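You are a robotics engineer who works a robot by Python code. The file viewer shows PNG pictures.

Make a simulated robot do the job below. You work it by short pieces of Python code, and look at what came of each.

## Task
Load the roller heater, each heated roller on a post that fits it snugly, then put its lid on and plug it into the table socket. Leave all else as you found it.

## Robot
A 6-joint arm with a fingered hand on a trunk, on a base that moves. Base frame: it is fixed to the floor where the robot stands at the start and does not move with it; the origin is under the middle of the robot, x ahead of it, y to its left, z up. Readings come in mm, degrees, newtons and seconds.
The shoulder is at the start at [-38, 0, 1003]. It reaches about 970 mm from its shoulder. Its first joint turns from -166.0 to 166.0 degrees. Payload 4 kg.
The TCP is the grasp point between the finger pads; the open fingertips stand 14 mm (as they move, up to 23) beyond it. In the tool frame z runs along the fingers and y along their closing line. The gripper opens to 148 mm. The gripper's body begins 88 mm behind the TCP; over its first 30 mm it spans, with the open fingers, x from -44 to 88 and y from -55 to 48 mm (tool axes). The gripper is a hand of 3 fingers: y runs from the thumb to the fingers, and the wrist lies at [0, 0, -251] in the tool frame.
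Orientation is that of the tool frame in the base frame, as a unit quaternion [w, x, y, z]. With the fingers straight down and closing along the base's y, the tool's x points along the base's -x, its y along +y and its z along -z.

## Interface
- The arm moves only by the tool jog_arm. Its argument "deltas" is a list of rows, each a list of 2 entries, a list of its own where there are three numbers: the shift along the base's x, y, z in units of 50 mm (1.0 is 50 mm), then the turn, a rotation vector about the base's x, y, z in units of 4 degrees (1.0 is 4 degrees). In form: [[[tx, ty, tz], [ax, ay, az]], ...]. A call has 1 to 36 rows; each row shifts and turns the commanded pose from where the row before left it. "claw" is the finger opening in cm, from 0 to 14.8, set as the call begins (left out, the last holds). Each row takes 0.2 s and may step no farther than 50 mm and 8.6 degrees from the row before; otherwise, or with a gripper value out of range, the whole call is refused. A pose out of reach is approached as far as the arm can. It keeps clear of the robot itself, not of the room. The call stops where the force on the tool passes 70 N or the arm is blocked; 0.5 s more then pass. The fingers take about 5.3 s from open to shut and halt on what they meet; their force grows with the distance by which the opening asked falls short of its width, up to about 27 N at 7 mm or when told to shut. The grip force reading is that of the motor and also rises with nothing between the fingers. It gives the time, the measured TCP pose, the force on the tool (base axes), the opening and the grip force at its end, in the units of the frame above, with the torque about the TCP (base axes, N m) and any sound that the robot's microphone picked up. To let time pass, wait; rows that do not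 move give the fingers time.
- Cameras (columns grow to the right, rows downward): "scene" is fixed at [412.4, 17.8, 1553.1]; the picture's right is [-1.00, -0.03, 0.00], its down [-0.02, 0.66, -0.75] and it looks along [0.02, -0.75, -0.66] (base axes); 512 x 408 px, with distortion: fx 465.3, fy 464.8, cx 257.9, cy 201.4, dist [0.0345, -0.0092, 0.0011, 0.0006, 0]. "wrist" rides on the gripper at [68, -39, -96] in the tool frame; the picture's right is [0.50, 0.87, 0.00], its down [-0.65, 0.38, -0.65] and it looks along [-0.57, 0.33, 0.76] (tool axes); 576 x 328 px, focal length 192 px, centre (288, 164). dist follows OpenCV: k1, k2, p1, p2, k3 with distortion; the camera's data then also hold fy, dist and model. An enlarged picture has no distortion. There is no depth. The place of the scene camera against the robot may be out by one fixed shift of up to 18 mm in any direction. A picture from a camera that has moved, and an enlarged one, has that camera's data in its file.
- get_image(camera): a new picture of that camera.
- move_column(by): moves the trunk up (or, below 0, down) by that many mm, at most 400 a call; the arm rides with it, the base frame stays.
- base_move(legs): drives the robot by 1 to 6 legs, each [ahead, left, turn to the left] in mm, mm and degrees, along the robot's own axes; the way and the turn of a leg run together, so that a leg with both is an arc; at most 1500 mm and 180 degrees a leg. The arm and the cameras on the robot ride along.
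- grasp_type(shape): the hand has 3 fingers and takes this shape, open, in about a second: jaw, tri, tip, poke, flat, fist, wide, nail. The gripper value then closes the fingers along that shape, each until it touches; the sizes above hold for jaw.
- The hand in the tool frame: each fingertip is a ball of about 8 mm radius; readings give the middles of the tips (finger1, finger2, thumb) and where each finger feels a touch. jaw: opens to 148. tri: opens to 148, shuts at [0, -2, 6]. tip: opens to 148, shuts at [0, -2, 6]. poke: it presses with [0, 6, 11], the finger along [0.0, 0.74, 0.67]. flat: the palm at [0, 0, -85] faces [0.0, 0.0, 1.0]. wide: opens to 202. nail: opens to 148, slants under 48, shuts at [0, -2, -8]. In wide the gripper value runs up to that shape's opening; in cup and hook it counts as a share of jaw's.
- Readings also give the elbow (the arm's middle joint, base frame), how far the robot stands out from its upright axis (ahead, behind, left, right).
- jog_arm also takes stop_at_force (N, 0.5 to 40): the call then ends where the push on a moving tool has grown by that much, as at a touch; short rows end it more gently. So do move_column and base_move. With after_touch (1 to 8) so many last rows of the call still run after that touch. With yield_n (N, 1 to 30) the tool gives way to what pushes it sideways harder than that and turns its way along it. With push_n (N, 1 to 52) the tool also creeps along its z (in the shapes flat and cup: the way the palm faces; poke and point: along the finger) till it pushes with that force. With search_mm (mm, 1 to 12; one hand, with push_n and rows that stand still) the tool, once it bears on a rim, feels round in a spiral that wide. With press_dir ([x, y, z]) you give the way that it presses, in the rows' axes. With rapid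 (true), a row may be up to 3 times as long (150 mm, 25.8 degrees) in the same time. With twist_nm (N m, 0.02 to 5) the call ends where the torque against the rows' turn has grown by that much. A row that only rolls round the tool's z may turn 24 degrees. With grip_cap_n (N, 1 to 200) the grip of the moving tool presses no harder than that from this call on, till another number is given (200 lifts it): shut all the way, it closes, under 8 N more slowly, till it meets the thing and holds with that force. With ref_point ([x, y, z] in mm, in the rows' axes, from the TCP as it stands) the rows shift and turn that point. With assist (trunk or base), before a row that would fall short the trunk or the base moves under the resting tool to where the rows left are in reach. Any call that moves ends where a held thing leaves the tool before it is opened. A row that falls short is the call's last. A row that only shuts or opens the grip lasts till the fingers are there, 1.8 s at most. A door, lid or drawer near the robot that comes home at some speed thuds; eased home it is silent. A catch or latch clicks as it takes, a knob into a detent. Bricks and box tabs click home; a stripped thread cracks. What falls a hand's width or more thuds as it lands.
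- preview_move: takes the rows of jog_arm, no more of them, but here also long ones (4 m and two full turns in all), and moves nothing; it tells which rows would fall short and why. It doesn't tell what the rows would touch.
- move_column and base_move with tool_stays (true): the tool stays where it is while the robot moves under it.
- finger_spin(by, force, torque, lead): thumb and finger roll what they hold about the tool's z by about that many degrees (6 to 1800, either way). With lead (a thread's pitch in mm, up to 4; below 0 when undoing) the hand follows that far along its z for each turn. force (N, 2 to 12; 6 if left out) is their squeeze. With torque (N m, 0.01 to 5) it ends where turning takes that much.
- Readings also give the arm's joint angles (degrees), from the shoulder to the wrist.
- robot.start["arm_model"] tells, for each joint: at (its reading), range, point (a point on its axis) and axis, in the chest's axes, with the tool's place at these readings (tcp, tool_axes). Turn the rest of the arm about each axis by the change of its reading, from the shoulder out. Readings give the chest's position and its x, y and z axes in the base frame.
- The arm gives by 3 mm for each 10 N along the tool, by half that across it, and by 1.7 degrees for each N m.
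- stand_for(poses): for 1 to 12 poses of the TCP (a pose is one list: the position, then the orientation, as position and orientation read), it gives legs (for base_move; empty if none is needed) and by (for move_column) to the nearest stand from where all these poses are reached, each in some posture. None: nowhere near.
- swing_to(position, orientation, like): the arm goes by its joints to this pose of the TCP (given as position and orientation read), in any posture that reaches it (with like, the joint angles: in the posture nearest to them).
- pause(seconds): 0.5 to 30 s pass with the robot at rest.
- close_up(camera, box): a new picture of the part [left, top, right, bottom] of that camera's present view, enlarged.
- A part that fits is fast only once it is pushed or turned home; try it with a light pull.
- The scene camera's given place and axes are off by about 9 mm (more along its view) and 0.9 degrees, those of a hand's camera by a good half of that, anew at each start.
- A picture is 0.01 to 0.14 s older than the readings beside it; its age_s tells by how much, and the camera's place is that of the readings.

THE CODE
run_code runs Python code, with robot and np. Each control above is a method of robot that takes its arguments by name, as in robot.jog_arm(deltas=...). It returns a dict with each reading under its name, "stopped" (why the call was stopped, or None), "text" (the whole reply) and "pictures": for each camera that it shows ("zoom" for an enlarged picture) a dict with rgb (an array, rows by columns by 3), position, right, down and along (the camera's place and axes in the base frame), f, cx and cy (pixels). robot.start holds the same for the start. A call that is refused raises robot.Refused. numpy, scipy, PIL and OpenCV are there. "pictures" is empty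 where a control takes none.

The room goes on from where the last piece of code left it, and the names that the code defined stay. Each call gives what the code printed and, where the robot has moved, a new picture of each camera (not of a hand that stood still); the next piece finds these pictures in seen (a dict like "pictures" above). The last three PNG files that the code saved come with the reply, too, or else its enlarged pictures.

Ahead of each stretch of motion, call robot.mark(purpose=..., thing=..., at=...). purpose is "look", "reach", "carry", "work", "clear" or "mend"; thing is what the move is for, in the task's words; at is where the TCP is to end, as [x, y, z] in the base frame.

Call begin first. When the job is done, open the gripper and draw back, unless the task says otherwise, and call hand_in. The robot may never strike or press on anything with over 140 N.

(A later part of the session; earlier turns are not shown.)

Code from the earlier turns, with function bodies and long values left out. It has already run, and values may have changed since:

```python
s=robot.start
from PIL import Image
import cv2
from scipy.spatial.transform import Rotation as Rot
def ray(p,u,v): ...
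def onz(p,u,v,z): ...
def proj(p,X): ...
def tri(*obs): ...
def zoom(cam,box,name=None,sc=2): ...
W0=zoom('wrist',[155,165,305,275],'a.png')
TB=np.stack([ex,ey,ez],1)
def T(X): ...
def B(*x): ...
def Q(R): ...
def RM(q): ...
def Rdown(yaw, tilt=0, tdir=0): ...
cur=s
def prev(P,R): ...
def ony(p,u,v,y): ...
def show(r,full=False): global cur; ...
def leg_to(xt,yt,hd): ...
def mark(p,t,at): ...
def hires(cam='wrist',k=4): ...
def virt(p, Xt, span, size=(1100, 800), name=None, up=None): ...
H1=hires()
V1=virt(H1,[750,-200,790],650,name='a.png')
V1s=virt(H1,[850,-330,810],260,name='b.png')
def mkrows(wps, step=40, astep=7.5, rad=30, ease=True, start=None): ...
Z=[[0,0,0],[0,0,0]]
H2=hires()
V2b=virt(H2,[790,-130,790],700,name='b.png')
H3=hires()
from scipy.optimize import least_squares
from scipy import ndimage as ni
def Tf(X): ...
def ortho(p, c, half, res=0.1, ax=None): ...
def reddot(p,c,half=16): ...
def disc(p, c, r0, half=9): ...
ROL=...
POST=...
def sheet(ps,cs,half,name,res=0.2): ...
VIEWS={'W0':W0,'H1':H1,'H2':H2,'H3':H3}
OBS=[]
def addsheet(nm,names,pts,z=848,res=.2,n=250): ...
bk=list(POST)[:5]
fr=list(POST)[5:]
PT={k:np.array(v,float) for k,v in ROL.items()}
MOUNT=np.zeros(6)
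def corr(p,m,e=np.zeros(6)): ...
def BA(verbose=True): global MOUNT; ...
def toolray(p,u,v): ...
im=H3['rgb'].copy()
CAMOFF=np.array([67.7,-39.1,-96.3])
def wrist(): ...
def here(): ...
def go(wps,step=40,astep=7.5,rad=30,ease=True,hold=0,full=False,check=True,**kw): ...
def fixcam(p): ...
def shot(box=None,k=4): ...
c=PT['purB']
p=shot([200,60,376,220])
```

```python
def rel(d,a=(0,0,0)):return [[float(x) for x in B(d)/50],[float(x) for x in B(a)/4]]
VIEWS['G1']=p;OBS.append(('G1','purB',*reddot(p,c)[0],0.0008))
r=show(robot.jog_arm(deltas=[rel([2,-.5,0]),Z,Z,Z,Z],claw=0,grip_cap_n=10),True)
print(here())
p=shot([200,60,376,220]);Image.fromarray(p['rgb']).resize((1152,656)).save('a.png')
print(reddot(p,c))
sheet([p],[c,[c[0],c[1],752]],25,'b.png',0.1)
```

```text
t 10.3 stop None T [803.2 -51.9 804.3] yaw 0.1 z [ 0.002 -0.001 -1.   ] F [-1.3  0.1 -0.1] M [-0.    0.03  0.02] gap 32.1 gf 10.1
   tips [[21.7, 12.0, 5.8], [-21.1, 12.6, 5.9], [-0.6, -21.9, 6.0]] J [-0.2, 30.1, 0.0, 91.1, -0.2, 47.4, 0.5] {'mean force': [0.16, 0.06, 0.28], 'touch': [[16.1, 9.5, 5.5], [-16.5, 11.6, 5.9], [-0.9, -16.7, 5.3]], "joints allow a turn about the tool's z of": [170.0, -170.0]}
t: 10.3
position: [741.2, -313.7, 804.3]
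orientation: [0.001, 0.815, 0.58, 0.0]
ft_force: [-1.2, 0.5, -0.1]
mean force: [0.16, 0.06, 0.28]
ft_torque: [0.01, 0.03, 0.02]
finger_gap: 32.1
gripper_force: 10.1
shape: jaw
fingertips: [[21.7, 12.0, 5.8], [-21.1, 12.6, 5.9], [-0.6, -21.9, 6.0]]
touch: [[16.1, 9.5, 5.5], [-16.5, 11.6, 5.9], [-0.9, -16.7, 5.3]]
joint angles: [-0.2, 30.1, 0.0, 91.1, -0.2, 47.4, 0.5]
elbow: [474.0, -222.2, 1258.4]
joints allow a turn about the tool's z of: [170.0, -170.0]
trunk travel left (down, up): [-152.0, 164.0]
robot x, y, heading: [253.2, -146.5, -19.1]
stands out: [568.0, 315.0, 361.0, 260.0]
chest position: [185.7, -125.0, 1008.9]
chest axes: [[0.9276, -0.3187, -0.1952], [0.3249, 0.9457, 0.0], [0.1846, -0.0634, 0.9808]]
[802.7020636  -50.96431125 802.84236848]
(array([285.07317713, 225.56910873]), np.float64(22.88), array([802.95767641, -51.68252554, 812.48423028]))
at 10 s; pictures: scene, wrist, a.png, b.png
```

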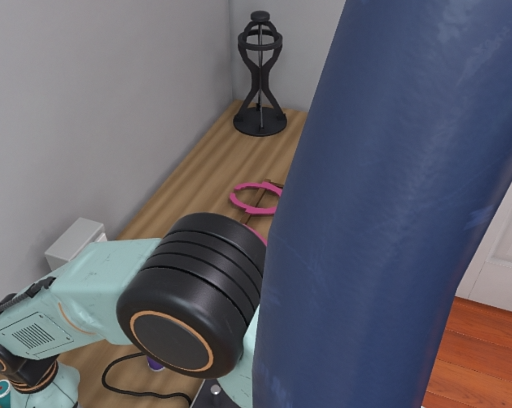

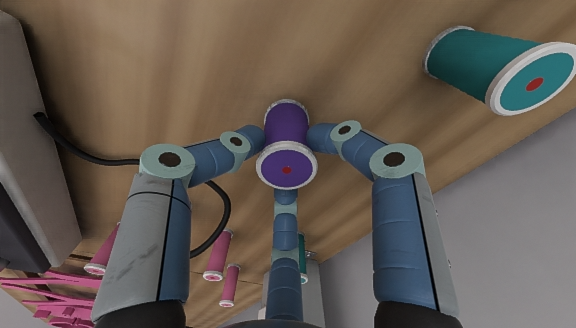

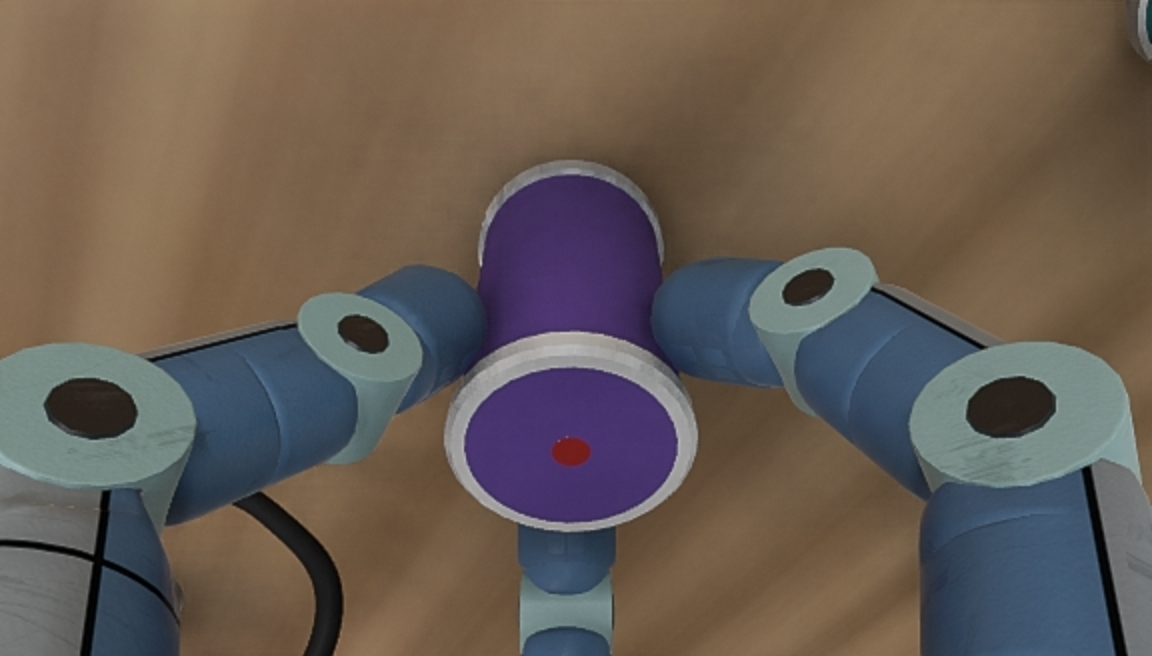

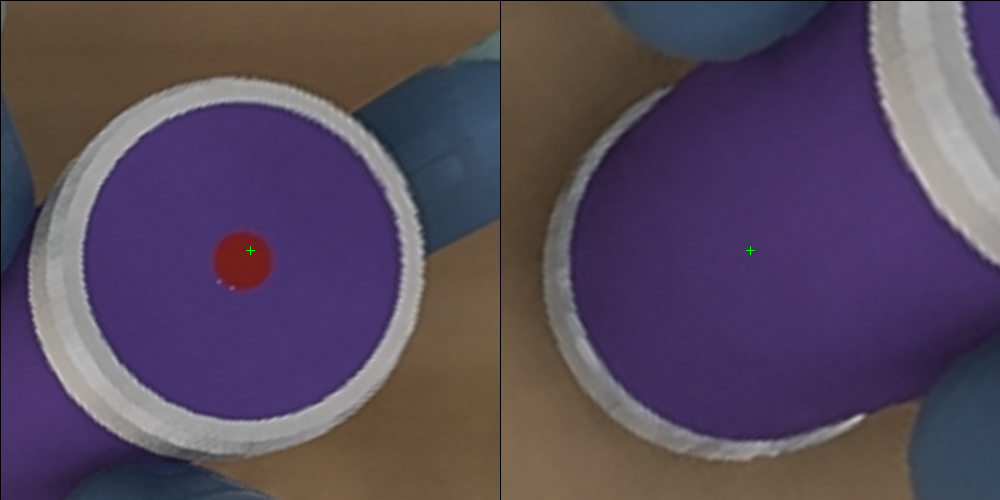

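```python
def here():
    return (Tf(wrist()['position']-RM(cur['orientation'])@CAMOFF)+Tf(cur['position']))/2
KIND={'pur':dict(disc=16,body=17.5,rim=19,post=11),'tea':dict(disc=12.5,body=14,rim=15.5,post=8),'pin':dict(disc=9,body=10.5,rim=12,post=5)}
PR={'big':11,'med':8,'sm1':5,'sm2':5,'sm3':5}
PT['sm3']=PT['med4']+(PT['big3']-PT['med3'])
def colmask(im,kind):
    h=cv2.cvtColor(im,cv2.COLOR_RGB2HSV).astype(int);H,S,V=h[...,0],h[...,1],h[...,2]
    lo,hi={'pur':(122,148),'tea':(78,100),'pin':(158,176)}[kind]
    return (H>=lo)&(H<=hi)&(S>75)&(V>25)
def scanfit(m,X,c0,angs,r0,w,fixr=None):
    res=abs(X[0,1,1]-X[0,0,1]);pts=[]
    for a in angs:
        rs=np.arange(r0-w,r0+w,res/2);xs=c0[0]+rs*np.cos(a);ys=c0[1]+rs*np.sin(a)
        v=ni.map_coordinates(m.astype(float),[(X[0,0,0]-xs)/res,(X[0,0,1]-ys)/res],order=1)>.5
        if v[0] and not v.all():i=np.argmin(v);pts.append([xs[i],ys[i]])
    pts=np.array(pts)
    so=least_squares(lambda q:np.r_[np.hypot(*(pts-q[:2]).T)-(fixr or q[2]),.001*(q[2]-r0)],[c0[0],c0[1],r0],loss='cauchy',f_scale=.2)
    return so.x,len(pts),np.median(abs(so.fun))
def held(p,kind,top):
    K=KIND[kind];top=np.array(top,float);cam=Tf(p['position'])
    for it in range(2):
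        top=reddot(p,top,10)[2]
        im,X=ortho(p,top,K['rim']+3,.1);m=ni.binary_closing(colmask(im,kind),iterations=2)
        q,n,e=scanfit(m,X,top,np.radians(np.arange(0,360,5)),K['disc'],2.5)
        top=cam+(np.r_[q[:2],top[2]]-cam)*K['disc']/q[2]
    b=top-[0,0,60.5];a0=np.arctan2(*(cam-b)[1::-1])
    for it in range(2):
        im,X=ortho(p,b,K['rim']+8,.1);m=ni.binary_closing(colmask(im,kind),iterations=2)
        q,n2,e2=scanfit(m,X,b,a0+np.radians(np.arange(-65,66,3)),K['body'],6,K['body']);b=np.r_[q[:2],b[2]]
    print('   held top',top.round(1),'bottom',b.round(1),'fit',n,round(e,2),n2,round(e2,2))
    return top,b-[0,0,2]
def findpost(p,k,w=4):
    c=PT[k];r=PR[k[:3]];cam=Tf(p['position']);H,W=p['rgb'].shape[:2]
    uv=proj(p,(c+np.array([[1,1,0],[1,-1,0],[-1,1,0],[-1,-1,0]])*r*.8)@TB.T)
    if (B(c)-p['position'])@p['along']<20 or uv.min()<0 or uv[:,0].max()>W or uv[:,1].max()>H:return None
    im,X=ortho(p,c,r+w+3,.1);g=ni.gaussian_filter(np.log(im.astype(float)+20),(2,2,0));n=g.shape[0]
    gy=np.gradient(g,axis=0);gx=np.gradient(g,axis=1);sh=(cam-c)[:2]*2/(cam[2]-c[2]+2)
    N=int(w/.1);sc=np.zeros((2*N+1,2*N+1));cnt=0
    for rr,o in((r-2,np.zeros(2)),(r,sh)):
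        for a in np.radians(np.arange(0,360,7.5)):
            d=o+rr*np.array([np.cos(a),np.sin(a)])
            if rr==r and np.hypot(*d)<r-1.9:continue
            i=int(round((n-1)/2-d[0]/.1));j=int(round((n-1)/2-d[1]/.1))
            if min(i,j)<N or max(i,j)+N>=n:continue
            sl=np.s_[i-N:i+N+1,j-N:j+N+1];sc+=np.sqrt(np.abs(gy[sl]*np.cos(a)+gx[sl]*np.sin(a)).mean(2));cnt+=1
    sc/=cnt;i,j=np.unravel_index(sc.argmax(),sc.shape);P=c+[-(i-N)*.1,-(j-N)*.1,0]
    col=im[n//2+i-N-8:n//2+i-N+8,n//2+j-N-8:n//2+j-N+8].reshape(-1,3).mean(0)
    if np.ptp(col)>.15*col.max() or col.max()<70 or sc.max()<.1:return None
    return P,sc.max()
FILLED={};LOOSE=['pinkA','pinkB','pinkC','tealA','tealB','tealC','purA']
def localize(p,name=None,verbose=True):
    ob=[]
    for k in POST:
        if k in FILLED:continue
        d=findpost(p,k)
        if d:ob.append((k,d[0]))
    for k in LOOSE:
        if (B(PT[k])-p['position'])@p['along']<20:continue
        d=reddot(p,PT[k],10)
        if d and d[1]>15:ob.append((k,d[2]))
    cam=Tf(p['position'])
    if verbose:print('   feat',{k:(P-PT[k])[:2].round(1).tolist() for k,P in ob})
    if not ob:return p
    if name:
        VIEWS[name]=p
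        for k,P in ob:OBS.append((name,k,*proj(p,B(P)),0.0008))
    def f(e):
        r=[e/1.2]
        for k,P in ob:
            a=P-cam;b=PT[k]-cam-e;D=np.linalg.norm(b);r.append((a/np.linalg.norm(a)-b/D)*D/((.12 if k in POST else .4)+.001*D))
        return np.concatenate(r)
    so=least_squares(f,np.zeros(3),loss='cauchy',f_scale=2);print('   loc',so.x.round(2),'rms',np.sqrt((so.fun[3:]**2).mean()).round(2))
    p['position']=p['position']+B(so.x);p['tcp']=p['position']-p['R']@CAMOFF
    return p
def circ(im,p,c,r,col=(0,255,0)):
    a=np.radians(np.arange(0,360,12));uv=proj(p,(np.array(c)+r*np.stack([np.cos(a),np.sin(a),0*a],1))@TB.T)
    for u,v in uv:cv2.circle(im,(int(round(u)),int(round(v))),1,col,-1)
top,bot=held(p,'pur',c)
g=PT['big2']
mark('carry','large purple heated roller',[g[0],g[1],860])
go([([803,-52,900],Rdown(0)),([740,-103,940],None),([g[0],g[1],940],None),([g[0],g[1],918],None)],rad=40)
p=shot(k=3);localize(p,'P1');top,bot=held(p,'pur',here()+[0,0,9]);print('off',(g-bot).round(2))
def overlay(p,kind,top,bot,k,name='a.png'):
    im=p['rgb'].copy();circ(im,p,bot,KIND[kind]['rim']);circ(im,p,top,KIND[kind]['disc'])
    for kk in POST:
        if (B(PT[kk])-p['position'])@p['along']>20 and kk not in FILLED:circ(im,p,PT[kk],PR[kk[:3]]-2,(255,255,0))
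    circ(im,p,PT[k]-[0,0,48],PR[k[:3]],(255,0,0))
    Image.fromarray(im).save(name)
overlay(p,'pur',top,bot,'big2')
```

```text
held top [803.3 -52.3 811.6] bottom [802.9 -52.3 751.1] fit 72 0.08 44 0.09
t 13.1 stop None T [ 589.6 -226.   918.7] yaw -0.1 z [-0.005  0.003 -1.   ] F [ 0.2 -0.7 -0.9] M [ 0.   -0.03 -0.01] gap 32.5 gf 10.1
   tips [[20.9, 11.2, 5.5], [-21.1, 12.6, 5.9], [-0.2, -22.2, 5.6]] J [29.6, -0.6, 0.0, 121.5, 7.4, 49.8, -33.4] {'touch': [[15.7, 10.4, 5.5], [-16.3, 11.2, 6.2], [-0.3, -17.2, 6.1]], "joints allow a turn about the tool's z of": [200.0, -140.0]}
   here [ 589.6 -226.2  917.9] err [-0.6 -0.5 -0.1]
   feat {'big1': [-1.6, 0.9], 'med1': [-3.0, 0.4], 'med3': [-2.1, -0.1], 'med2': [-1.6, 0.4], 'sm2': [-1.6, -0.1], 'pinkA': [-2.4, 0.4]}
   loc [1.79 0.26 0.86] rms 0.79
   held top [ 592.  -227.6  926.9] bottom [ 591.4 -227.   866.4] fit 72 0.11 44 0.11
off [ -1.2    1.32 -11.82]
at 13 s; pictures: scene, wrist, a.png
```

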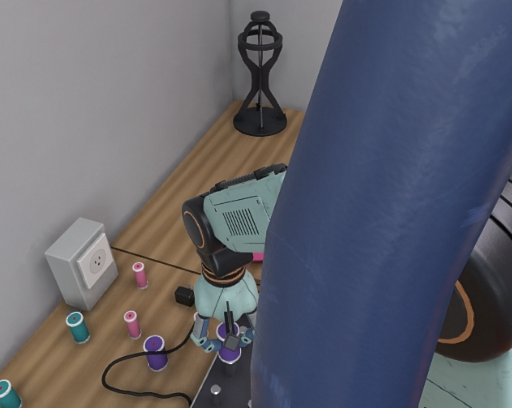

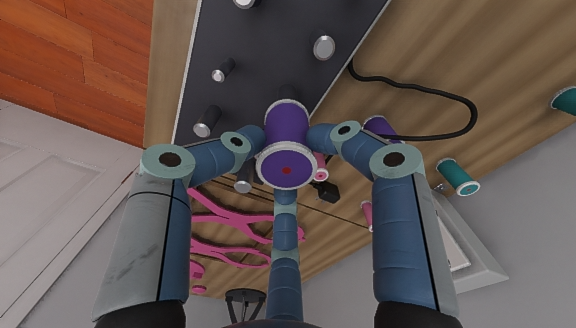

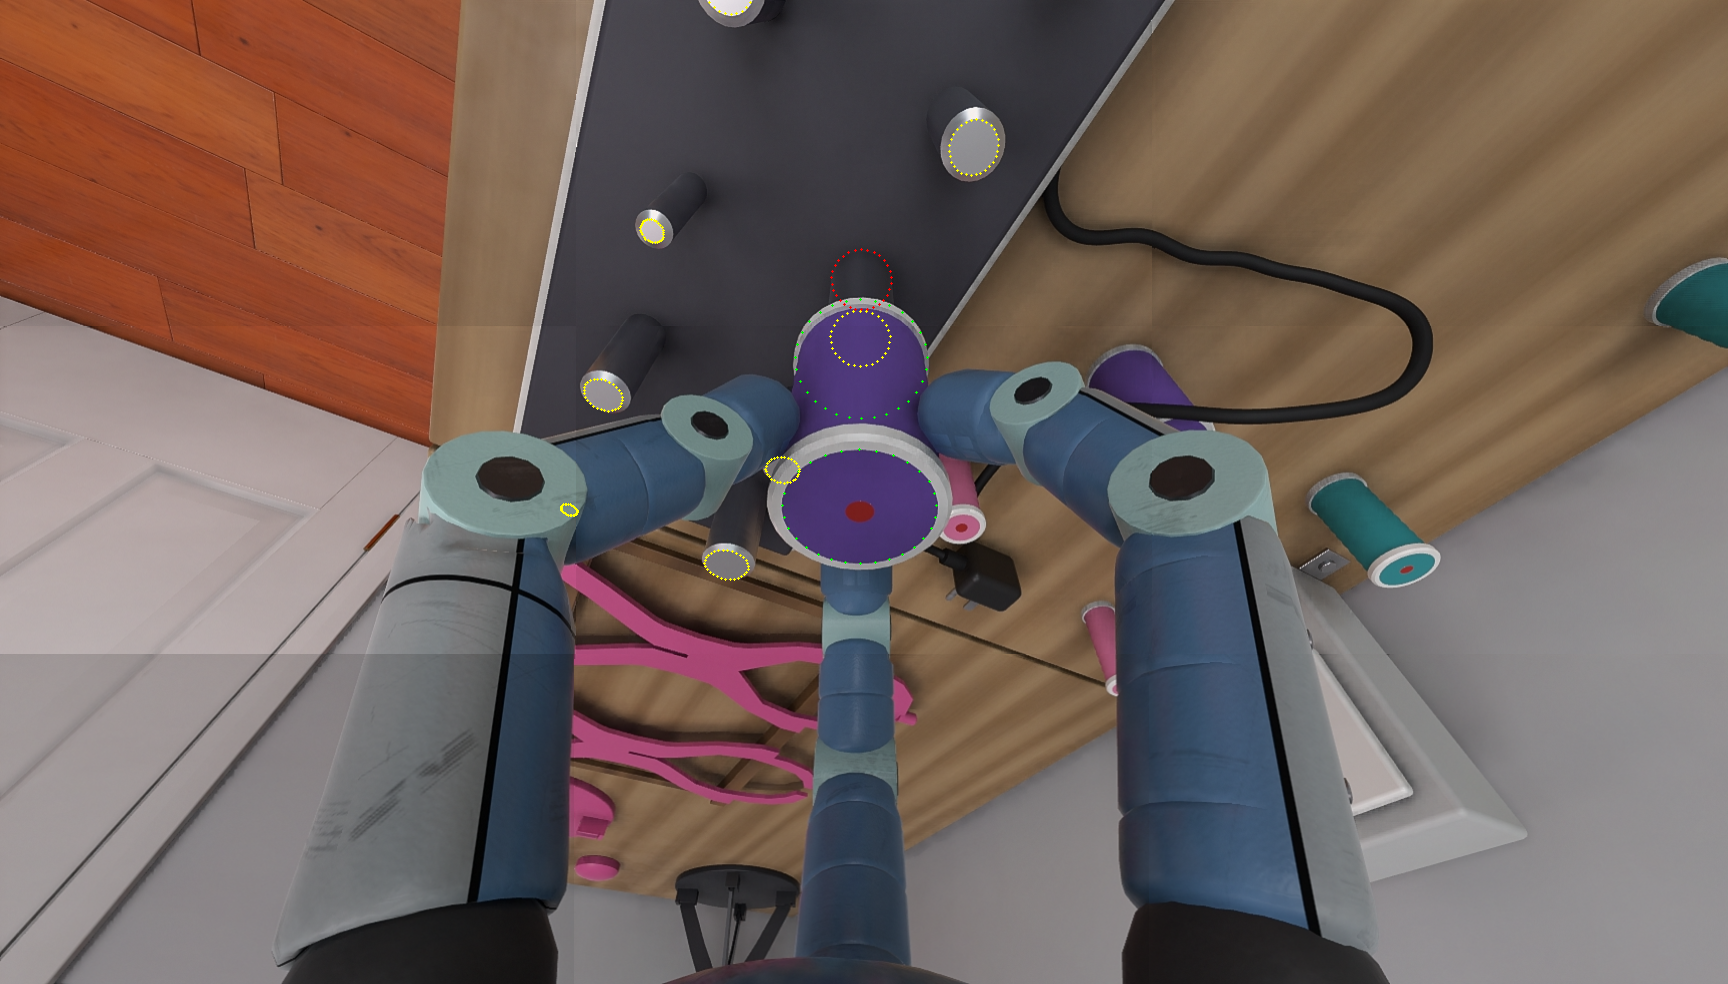

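```python
OBS[:]=[o for o in OBS if not(o[0]=='P1' and o[1]=='med1')]
def lower(off,extra=3,F=4):
    gap=-off[2];rest=gap+48+extra-5;n=int(np.ceil(rest/5))
    rows=[rel([off[0],off[1],-2]),rel([0,0,-3])]+[rel([0,0,-rest/n])]*n
    z0=here()[2];r=show(robot.jog_arm(deltas=rows,stop_at_force=F));print('   sank below post top',round(z0-here()[2]-gap,1));return z0-here()[2]-gap
lower(g-bot)
p=shot([180,40,396,220]);Image.fromarray(p['rgb']).resize((1152,656)).save('a.png');top,bot=held(p,'pur',here()+[0,0,9])
```

```text
t 16.7 stop stopped in row 14: the force on the tool changed by as much as was asked; the commanded pose now lies on the row's line, as far along as the tool got T [ 590.4 -225.5  857.7] yaw -0.1 z [-0.005  0.003 -1.   ] F [-0.3 -0.9  2.2] M [-0.02  0.    0.  ] gap 32.8 gf 10.2
   tips [[20.9, 11.2, 5.5], [-20.8, 11.3, 5.2], [-0.2, -22.2, 5.6]] J [28.5, 5.6, 0.0, 125.5, 8.5, 39.6, -34.0] {'touch': [[15.9, 10.7, 4.6], [-16.4, 11.3, 5.5], [0.6, -16.9, 5.5]], "joints allow a turn about the tool's z of": [200.0, -130.0], 'stopped in row 14': "the force on the tool changed by as much as was asked; the commanded pose now lies on the row's line, as far along as the tool got"}
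   sank below post top 48.7
   held top [ 589.9 -225.8  866.8] bottom [ 589.9 -226.2  806.3] fit 72 0.03 44 0.07
at 17 s; pictures: scene, wrist, a.png
```

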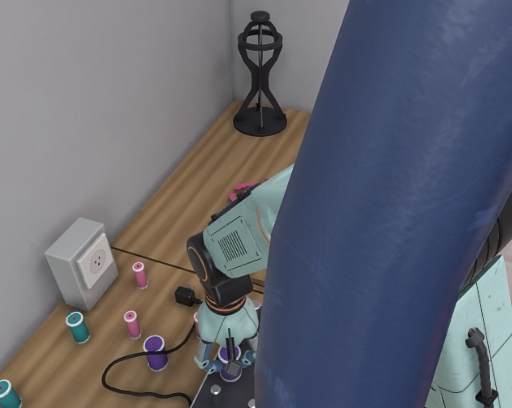

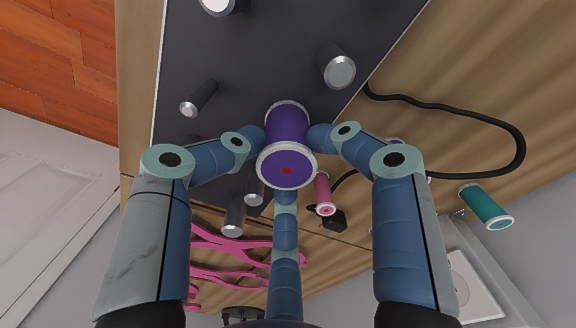

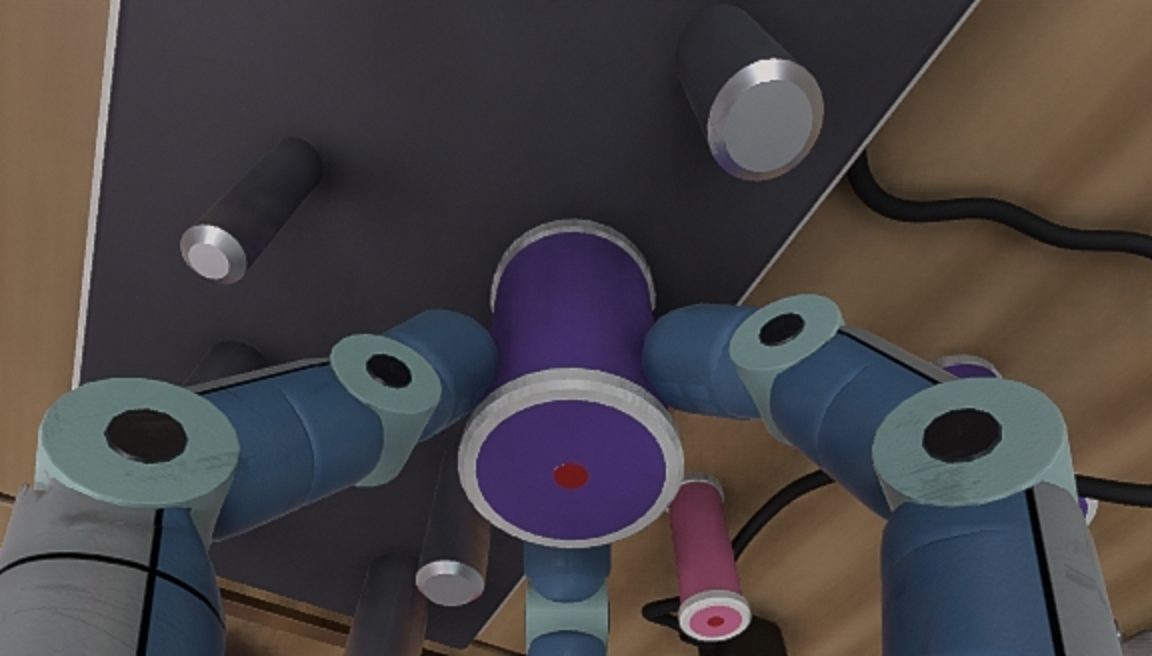

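```python
def grid(p,c,half,res,name=None,stp=50):
    im,X=ortho(p,c,half,res);im=im.copy();n=im.shape[0]
    im[((X@TB.T-p['position'])@p['along'])<0]=0
    for x in np.arange(np.ceil((c[0]-half)/stp)*stp,c[0]+half,stp):
        i=int(round((X[0,0,0]-x)/res));cv2.line(im,(0,i),(12,i),(255,255,0),1);cv2.putText(im,str(int(x)),(14,i+4),0,.4,(255,255,0),1)
        for y in np.arange(np.ceil((c[1]-half)/stp)*stp,c[1]+half,stp):
            j=int(round((X[0,0,1]-y)/res));cv2.circle(im,(j,i),1,(255,255,0),-1);cv2.putText(im,str(int(y)),(j-14,12),0,.4,(255,255,0),1)
    if name:Image.fromarray(im).save(name)
    return im
grid(H3,[820,-100,749.5],250,.5,'a.png')
grid(H1,[780,-100,812.5],380,.7,'b.png')
def cordmask(p):
    im=p['rgb'].astype(int);return (im.max(2)<62)&(np.ptp(im,axis=2)<14)
xs,ys,zs=np.meshgrid(np.arange(630,860,2.),np.arange(-380,-100,2.),np.arange(750,870,2.),indexing='ij');G=np.stack([xs,ys,zs],-1).reshape(-1,3)
def carve(ps,G):
    cnt=np.zeros(len(G),int)
    for p_ in ps:
        m=cv2.dilate(cordmask(p_).astype(np.uint8),np.ones((3,3)));uv=proj(p_,G@TB.T).round().astype(int);H,W=m.shape
        ok=(uv[:,0]>=0)&(uv[:,0]<W)&(uv[:,1]>=0)&(uv[:,1]<H);cnt[ok]+=m[uv[ok,1],uv[ok,0]]
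    return cnt
cnt=carve([W0,H1,H3,VIEWS['P1'],H2],G);Pc=G[cnt>=3]
im=np.zeros((600,1200,3),np.uint8)
for q,n in zip(Pc,cnt[cnt>=3]):
    col=(255,255,255) if n>3 else (0,120,255)
    cv2.circle(im,(int((-100-q[1])*2),int((880-q[0])*2)),1,col,-1);cv2.circle(im,(600+int((q[0]-600)*2),int((900-q[2])*2)),1,col,-1)
for k in('purA','pinkA','pinkB'):q=PT[k];cv2.circle(im,(int((-100-q[1])*2),int((880-q[0])*2)),int(2*KIND[k[:3]]['rim']),(255,0,255),1)
Image.fromarray(im).save('c.png');print(Pc[:,2].max())
```

```text
868.0
at 17 s; pictures: a.png, b.png, c.png
```

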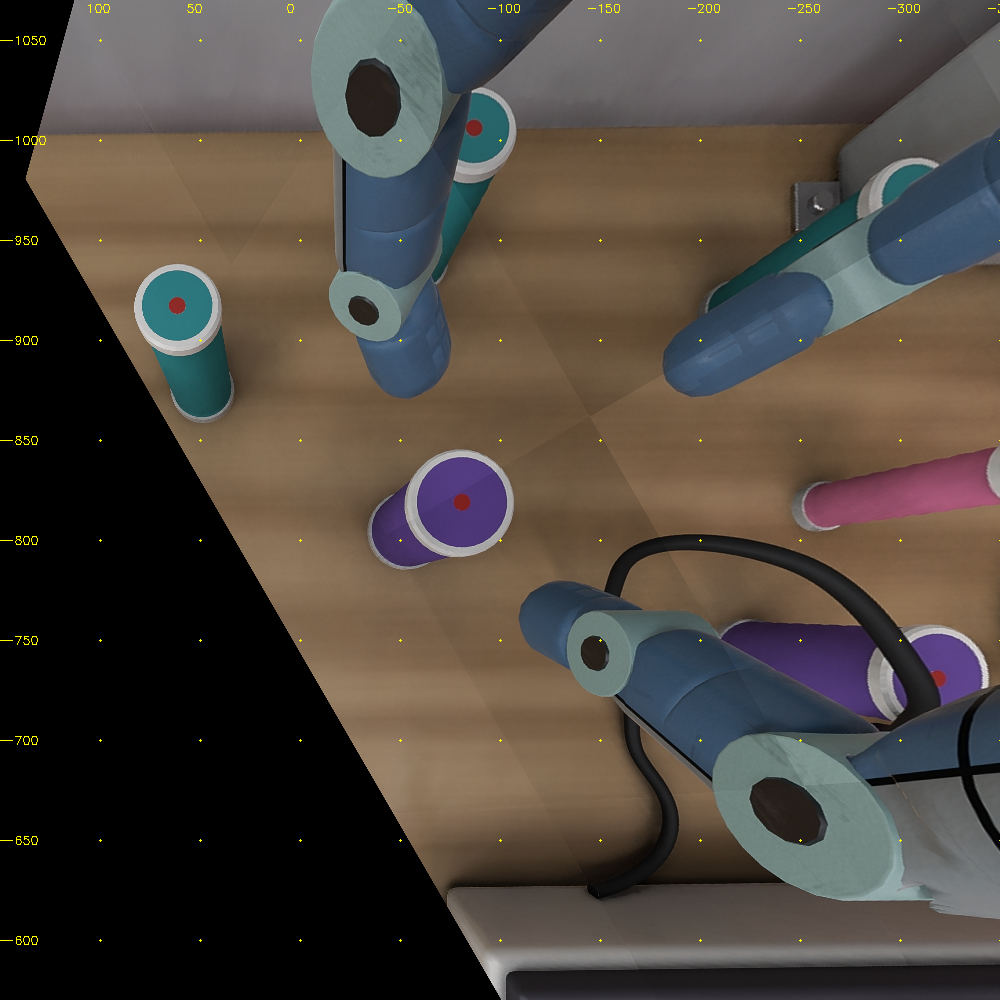

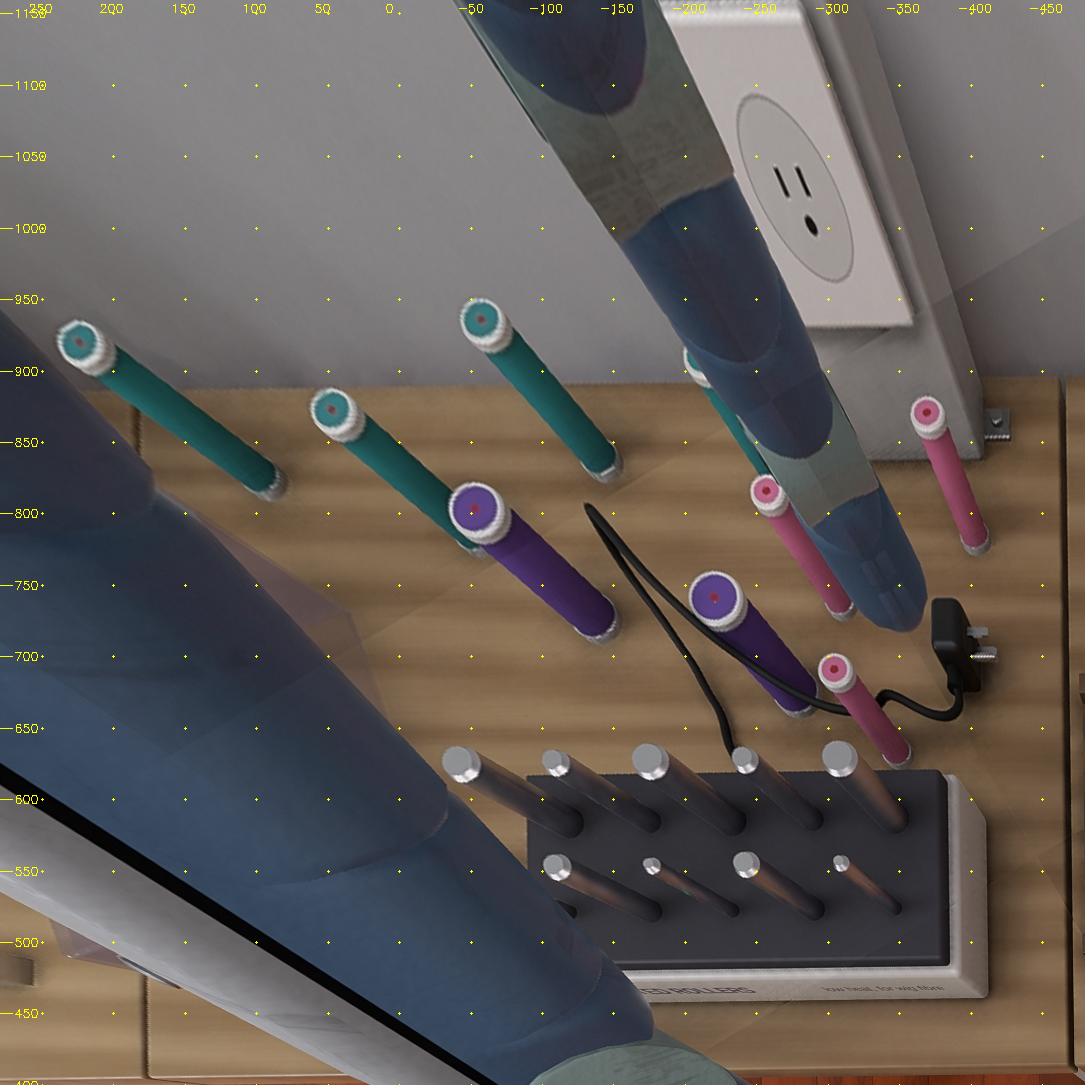

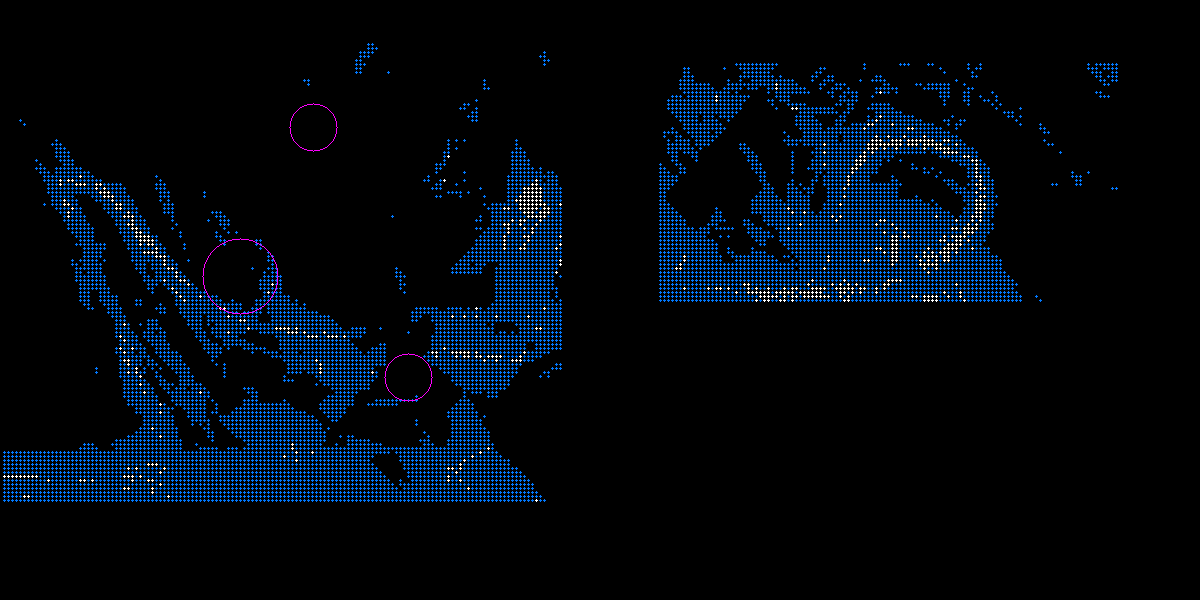

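```python
NAME={'pur':'large purple heated roller','tea':'middle teal heated roller','pin':'small pink heated roller'}
OPEN={'pur':5.0,'tea':4.4,'pin':3.7};REACH={'pur':5.4,'tea':4.8,'pin':4.2}
PT['tealD']=np.array([920.5,224,812.5])
def release(kind,post):
    h=here();mark('clear',NAME[kind],h)
    FILLED[post]=kind
    return show(robot.jog_arm(deltas=[Z],claw=OPEN[kind]))
def reach(k,yaw=0,zt=905,via=None,zg=804,claw=None):
    c=PT[k];h=here();mark('reach',NAME[k[:3]],[c[0],c[1],zg])
    wp=[([h[0],h[1],zt],None)]+(via or [])+[([c[0],c[1],min(zt,890) if via is None else via[-1][0][2]],Rdown(yaw)),([c[0],c[1],zg],None)]
    go(wp,rad=24,step=36,claw=claw or REACH[k[:3]])
    p=shot([200,60,376,220]);d=reddot(p,c);o=(d[2]-Tf(p['raw']['position']-p['R']@CAMOFF))[:2]-AX0;print('   roller off axis',o.round(1));return o
AX0=np.array([.3,-.7])
def grip(k,o):
    r=show(robot.jog_arm(deltas=[rel([o[0],o[1],0]),Z,Z,Z,Z],claw=0,grip_cap_n=10))
    if k in LOOSE:LOOSE.remove(k)
    p=shot([200,60,376,220]);top,bot=held(p,k[:3],here()+[0,0,9]);Image.fromarray(p['rgb']).save('b.png')
    assert len(r.get('touch',[]))==3 and np.hypot(*(top-bot)[:2])<3.5
    return top,bot
release('pur','big2')
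o=reach('tealB')
```

```text
t 17.7 stop None T [ 589.5 -224.5  858. ] yaw -0.1 z [-0.005  0.003 -1.   ] F [-0.3  0.1 -0.6] M [ 0.02 -0.03  0.  ] gap 50.8 gf 0.0
   tips [[28.4, 17.4, 6.1], [-29.8, 17.4, 6.5], [-0.1, -33.2, 6.2]] J [28.3, 5.5, 0.0, 125.6, 8.5, 39.6, -33.9] {'mean force': [-0.1, -0.25, 0.63], "joints allow a turn about the tool's z of": [200.0, -130.0]}
t 21.6 stop None T [935.6 -56.1 805.1] yaw -0.0 z [ 0.003  0.    -1.   ] F [-0.   0.7 -0.9] M [-0.03  0.01 -0.01] gap 47.9 gf 0.0
   tips [[28.0, 16.3, 5.2], [-27.1, 15.7, 6.2], [0.3, -32.0, 5.3]] J [0.4, 51.9, 0.0, 46.9, 0.1, 69.7, -0.1] {"joints allow a turn about the tool's z of": [170.0, -170.0]}
   here [935.8 -57.1 804.2] err [-0.4 -0.3  0.2]
   roller off axis [-1.5  1.1]
at 22 s; pictures: scene, wrist, 162_zoom.png
```

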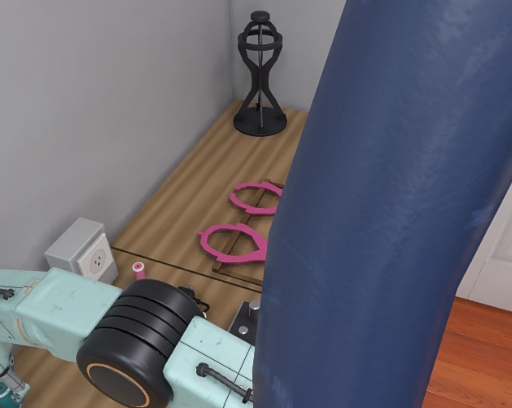

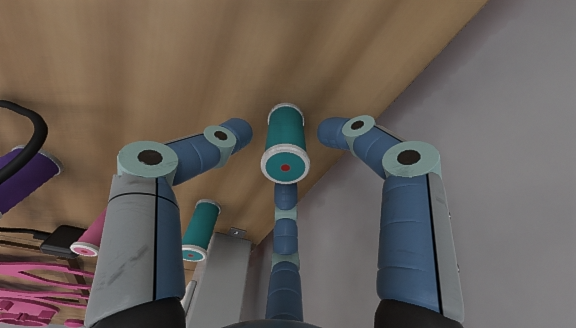

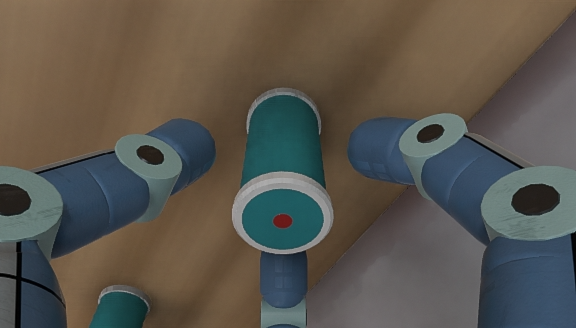

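```python
def hidden(p,X,rad=21):
    cam=Tf(p['position']);t=Tf(p['tcp'])
    for z in np.arange(t[2]-55,t[2]+11,5):
        q=cam+(X-cam)*(z-cam[2])/(X[2]-cam[2])
        if np.hypot(*(q-t)[:2])<rad:return True
    return False
def localize(p,name=None,rad=21):
    ob=[];new=[]
    for k in POST:
        if k in FILLED:
            c=PT.get('on'+k,PT[k]+[0,0,14.3])
            if (B(c)-p['position'])@p['along']<20 or hidden(p,c,rad):continue
            d=reddot(p,c,8)
            if d and d[1]>17 and 8<d[0][1]<p['rgb'].shape[0]-8:(ob if 'on'+k in PT else new).append(('on'+k,d[2]))
        elif not hidden(p,PT[k],rad):
            d=findpost(p,k)
            if d:ob.append((k,d[0]))
    for k in LOOSE:
        if (B(PT[k])-p['position'])@p['along']<20 or hidden(p,PT[k],rad):continue
        d=reddot(p,PT[k],10)
        if d and d[1]>15:ob.append((k,d[2]))
    cam=Tf(p['position'])
    print('   feat',{k:(P-PT[k])[:2].round(1).tolist() for k,P in ob})
    if name:
        VIEWS[name]=p
        for k,P in ob+new:OBS.append((name,k,*proj(p,B(P)),0.0008))
    def f(e):
        r=[e/1.2]
        for k,P in ob:
            a=P-cam;b=PT[k]-cam-e;D=np.linalg.norm(b);r.append((a/np.linalg.norm(a)-b/D)*D/((.12 if k in POST else .35)+.001*D))
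        return np.concatenate(r)
    so=least_squares(f,np.zeros(3),loss='soft_l1',f_scale=1.5);print('   loc',so.x.round(2),'rms',np.sqrt((so.fun**2).mean()).round(2))
    p['position']=p['position']+B(so.x);p['tcp']=p['tcp']+B(so.x)
    for k,P in new:
        c2=cam+so.x;PT[k]=c2+(P-cam)*(P[2]-c2[2])/(P[2]-cam[2]);print('   new',k,(PT[k]-PT[k[2:]]).round(1))
    return len(ob)
def carry(k,post,yaw=0,via=None):
    g=PT[post];h=here();mark('carry',NAME[k[:3]],[g[0],g[1],858]);d=(g-h)[:2];L=np.linalg.norm(d);d/=L
    if via is None:via=[([h[0],h[1],900],None),([h[0]+d[0]*70,h[1]+d[1]*70,940],None)] if L>190 else [([h[0],h[1],940],None)]
    go(via+[([g[0],g[1],940],Rdown(yaw)),([g[0],g[1],918],None)],rad=30,step=36)
    p=shot(k=3);n=localize(p,'P'+post,KIND[k[:3]]['rim']+3);top,bot=held(p,k[:3],here()+[0,0,9]);off=g-bot;print('   off',off.round(2));overlay(p,k[:3],top,bot,post)
    assert n>=2 and np.hypot(*off[:2])<5 and np.hypot(*(top-bot)[:2])<2.5
    return off
grip('tealB',o)
off=carry('tealB','med3')
d=lower(off)
```

```text
t 23.0 stop None T [935.3 -57.7 805.6] yaw -0.0 z [ 0.003  0.    -1.   ] F [0.2 0.2 0.3] M [0.   0.   0.01] gap 25.9 gf 10.1
   tips [[19.6, 10.9, 6.3], [-17.7, 10.1, 5.8], [0.4, -18.7, 5.8]] J [0.4, 51.5, 0.0, 47.5, 0.1, 69.4, -0.1] {'mean force': [-0.18, -0.08, -0.14], 'touch': [[14.8, 8.8, 6.1], [-12.5, 8.1, 5.7], [0.2, -14.1, 4.7]], "joints allow a turn about the tool's z of": [170.0, -170.0]}
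   held top [936.  -56.5 811.5] bottom [935.8 -57.5 751. ] fit 72 0.04 44 0.06
t 26.6 stop None T [ 590.5 -166.2  917. ] yaw -0.0 z [ 0.004  0.002 -1.   ] F [ 0.2 -0.  -0.4] M [-0.03  0.01 -0.02] gap 25.8 gf 10.5
   tips [[18.4, 11.2, 4.9], [-17.7, 10.1, 5.8], [0.4, -18.7, 5.8]] J [20.4, -4.5, 0.0, 126.0, 5.5, 47.9, -23.4] {'touch': [[14.3, 10.2, 5.0], [-11.6, 8.0, 6.3], [-0.1, -14.9, 5.5]], "joints allow a turn about the tool's z of": [190.0, -150.0]}
   here [ 589.5 -166.8  917.4] err [-0.   1.  -0.6]
   feat {'big1': [-1.8, -1.2], 'med1': [-1.8, -1.1], 'big3': [-2.1, -0.4], 'sm2': [-2.4, -1.1], 'med4': [-2.2, -0.8], 'pinkA': [-1.7, -1.1], 'pinkC': [-1.3, -1.0], 'purA': [-1.6, -0.6]}
   loc [ 2.11  0.41 -0.62] rms 0.42
   held top [ 590.8 -167.1  923.9] bottom [ 591.1 -167.2  863.4] fit 72 0.03 44 0.05
   off [-1.56 -0.62 -8.91]
t 30.0 stop stopped in row 13: the force on the tool changed by as much as was asked; the commanded pose now lies on the row's line, as far along as the tool got T [ 588.2 -167.7  861.2] yaw -0.0 z [ 0.004 -0.001 -1.   ] F [-0.3 -3.2  0.5] M [-0.03 -0.   -0.02] gap 26.7 gf 9.9
   tips [[18.2, 12.1, 4.7], [-17.7, 10.1, 5.8], [0.4, -18.7, 5.8]] J [19.8, 1.6, 0.0, 130.0, 6.3, 37.8, -24.1] {'touch': [[13.2, 10.2, 5.1], [-12.9, 7.9, 5.4], [0.2, -13.6, 4.6]], "joints allow a turn about the tool's z of": [190.0, -150.0], 'stopped in row 13': "the force on the tool changed by as much as was asked; the commanded pose now lies on the row's line, as far along as the tool got"}
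   sank below post top 47.7
at 30 s; pictures: scene, wrist, b.png, a.png
```

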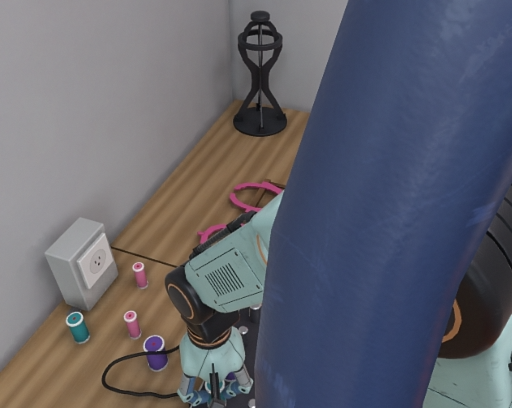

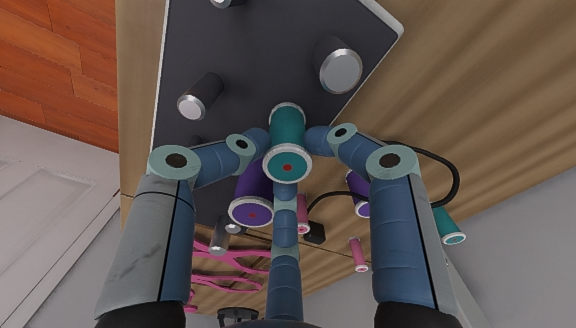

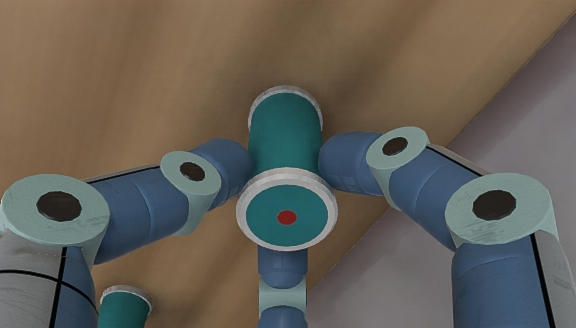

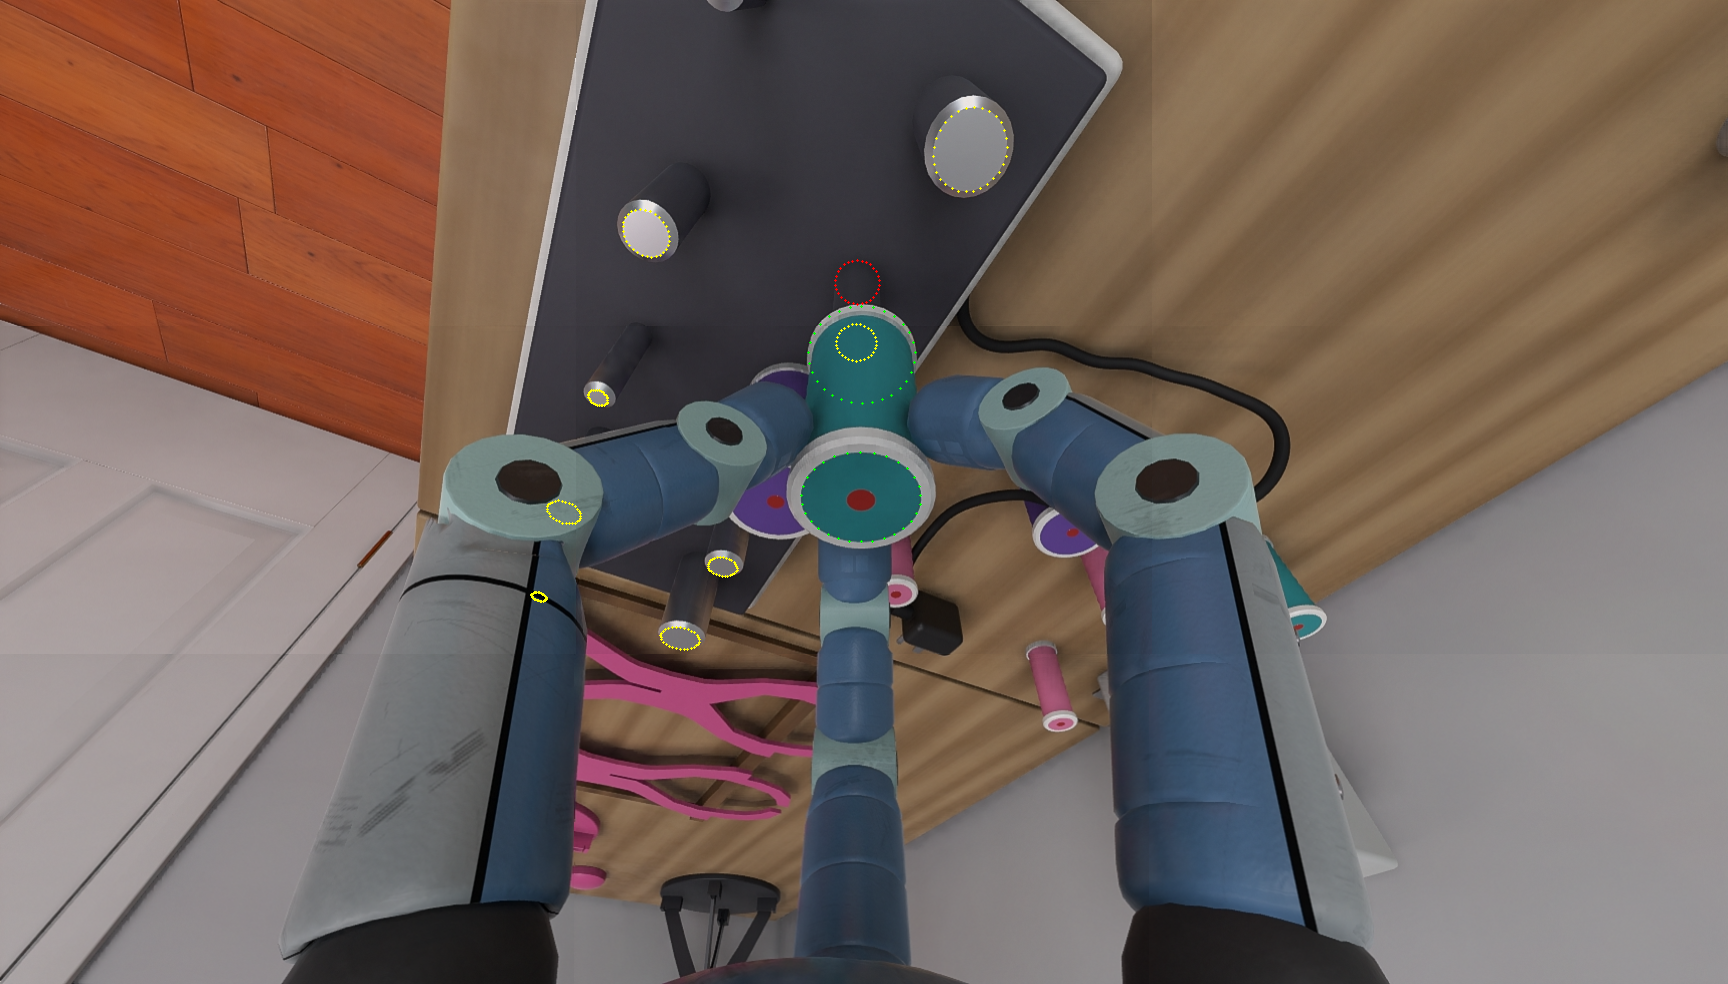

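```python
def v2h(V,Hh,u,v):
    o,d=ray(V,u,v);q=dict(Hh);q.update(Hh['raw']);return proj(q,q['position']+d*100)
for k,a,b in (('slotL',(621,83),(933,288)),('slotR',(668,92),(956,293)),('gnd',(644,131),(937,308))):
    X,e=tri((H1,*v2h(V1s,H1,*a)),(H2,*v2h(V2b,H2,*b)));PT[k]=Tf(X);print(k,T(X),e)
print('boxtop',T(tri((H1,*v2h(V1,H1,1012,195)),(H2,*v2h(V2b,H2,1086,225)))[0]))
AXS=([0,-1,0],[0,0,-1])
def holes(p,half=16):
    c=(PT['slotL']+PT['slotR']+PT['gnd'])/3
    im,X=ortho(p,c,half,.1,AXS);g=im.mean(2);m=g<(np.median(g)+g.min())/2;lab,n=ni.label(m);out={}
    for i in range(1,n+1):
        if 600<(lab==i).sum()<4500:
            P=X[lab==i].mean(0);k=min(('slotL','slotR','gnd'),key=lambda k:np.linalg.norm(PT[k]-P));out[k]=P
    return out
for nm in('H1','H2'):
    for k,P in holes(VIEWS[nm]).items():OBS.append((nm,k,*proj(VIEWS[nm],B(P)),.0008));print(nm,k,P.round(1))
import inspect
def BA(verbose=True):
    global MOUNT
    vs=sorted({o[0] for o in OBS});ks=sorted({o[1] for o in OBS})
    isr=[k in ROL for k in ks];isp=[k in POST for k in ks];iso=[k[:2]=='on' for k in ks]
    x0=np.r_[MOUNT,np.zeros(6*len(vs)),np.concatenate([PT[k] for k in ks]),812,852];P0=np.array([PT[k] for k in ks])
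    byv={v:[o for o in OBS if o[0]==v] for v in vs}
    idx={v:[ks.index(o[1]) for o in byv[v]] for v in vs};uv={v:np.array([o[2:5] for o in byv[v]]) for v in vs}
    def f(x):
        m=x[:6];E=x[6:6+6*len(vs)].reshape(-1,6);P=x[6+6*len(vs):-2].reshape(-1,3);r=[]
        for v,e in zip(vs,E):
            p={k:VIEWS[v][k] for k in('f','cx','cy')};p.update(corr(VIEWS[v],m,e))
            r.append(((proj(p,P[idx[v]]@TB.T)-uv[v][:,:2])/p['f']/uv[v][:,2:3]).ravel())
        r.append((E/np.array([.8,.8,.8,.05,.05,.05])).ravel())
        r.append(m/[2.5,2.5,3,.5,.5,.5]);r.append((P[isr,2]-x[-2])/.15);r.append((P[isp,2]-x[-1])/.15);r.append((P[iso,2]-x[-1]-14.4)/1.5)
        r.append((P-P0).ravel()/100)
        return np.concatenate(r)
    so=least_squares(f,x0,loss='soft_l1',f_scale=2,max_nfev=40);x=so.x;MOUNT=x[:6]
    sd=np.sqrt(np.diag(np.linalg.inv(so.jac.T@so.jac)))
    E=x[6:6+6*len(vs)].reshape(-1,6);P=x[6+6*len(vs):-2].reshape(-1,3)
    for v,e in zip(vs,E):VIEWS[v].update(corr(VIEWS[v],MOUNT,e))
    for k,p in zip(ks,P):PT[k]=p
    if 'sm3' not in ks:PT['sm3']=PT['med4']+(PT['big3']-PT['med3'])
    print('mount',MOUNT.round(2),'sd',sd[:6].round(2),'rms',np.sqrt((so.fun[:2*len(OBS)]**2).mean()).round(2),'z',x[-2:].round(1))
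    if verbose:print({k:p.round(1).tolist() for k,p in zip(ks,P)})
BA()
im,X=ortho(H2,[PT['gnd'][0]+8,-320,830],100,.25,AXS);Image.fromarray(im).save('a.png')
```

```text
slotL [ 925.  -315.   859.7] [0.2, 0.2]
slotR [ 925.9 -327.5  859.3] [0.0, 0.0]
gnd [ 926.2 -321.   847.2] [0.2, 0.2]
boxtop [ 944.  -374.2  906.1]
H1 slotR [ 925.7 -327.6  859.6]
H1 slotL [ 925.7 -314.8  859.5]
H1 gnd [ 925.7 -321.2  847.6]
H2 slotR [ 925.7 -327.5  859.1]
H2 slotL [ 925.7 -314.8  859.1]
H2 gnd [ 925.7 -321.2  847.1]
mount [ 1.88 -0.83 -0.97 -0.11 -0.18 -0.01] sd [1.03 1.94 2.27 0.06 0.1  0.12] rms 0.3 z [813.1 852.9]
{'big1': [591.9, -341.7, 852.9], 'big2': [590.4, -225.8, 852.9], 'big3': [588.9, -110.0, 852.9], 'gnd': [924.9, -321.3, 848.2], 'med1': [591.1, -283.8, 852.9], 'med2': [527.3, -284.4, 852.9], 'med3': [589.6, -168.0, 852.9], 'med4': [525.8, -168.6, 852.9], 'pinkA': [691.0, -304.2, 813.1], 'pinkB': [816.0, -256.8, 813.1], 'pinkC': [870.4, -369.0, 813.1], 'purA': [741.5, -220.4, 813.1], 'purB': [804.2, -52.8, 813.1], 'slotL': [924.9, -315.0, 860.0], 'slotR': [925.1, -327.6, 860.1], 'sm1': [528.1, -342.3, 852.9], 'sm2': [526.6, -226.5, 852.9], 'tealA': [910.9, -213.5, 813.1], 'tealB': [936.0, -57.3, 813.1], 'tealC': [873.5, 47.4, 813.2]}
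at 30 s; pictures: a.png
```

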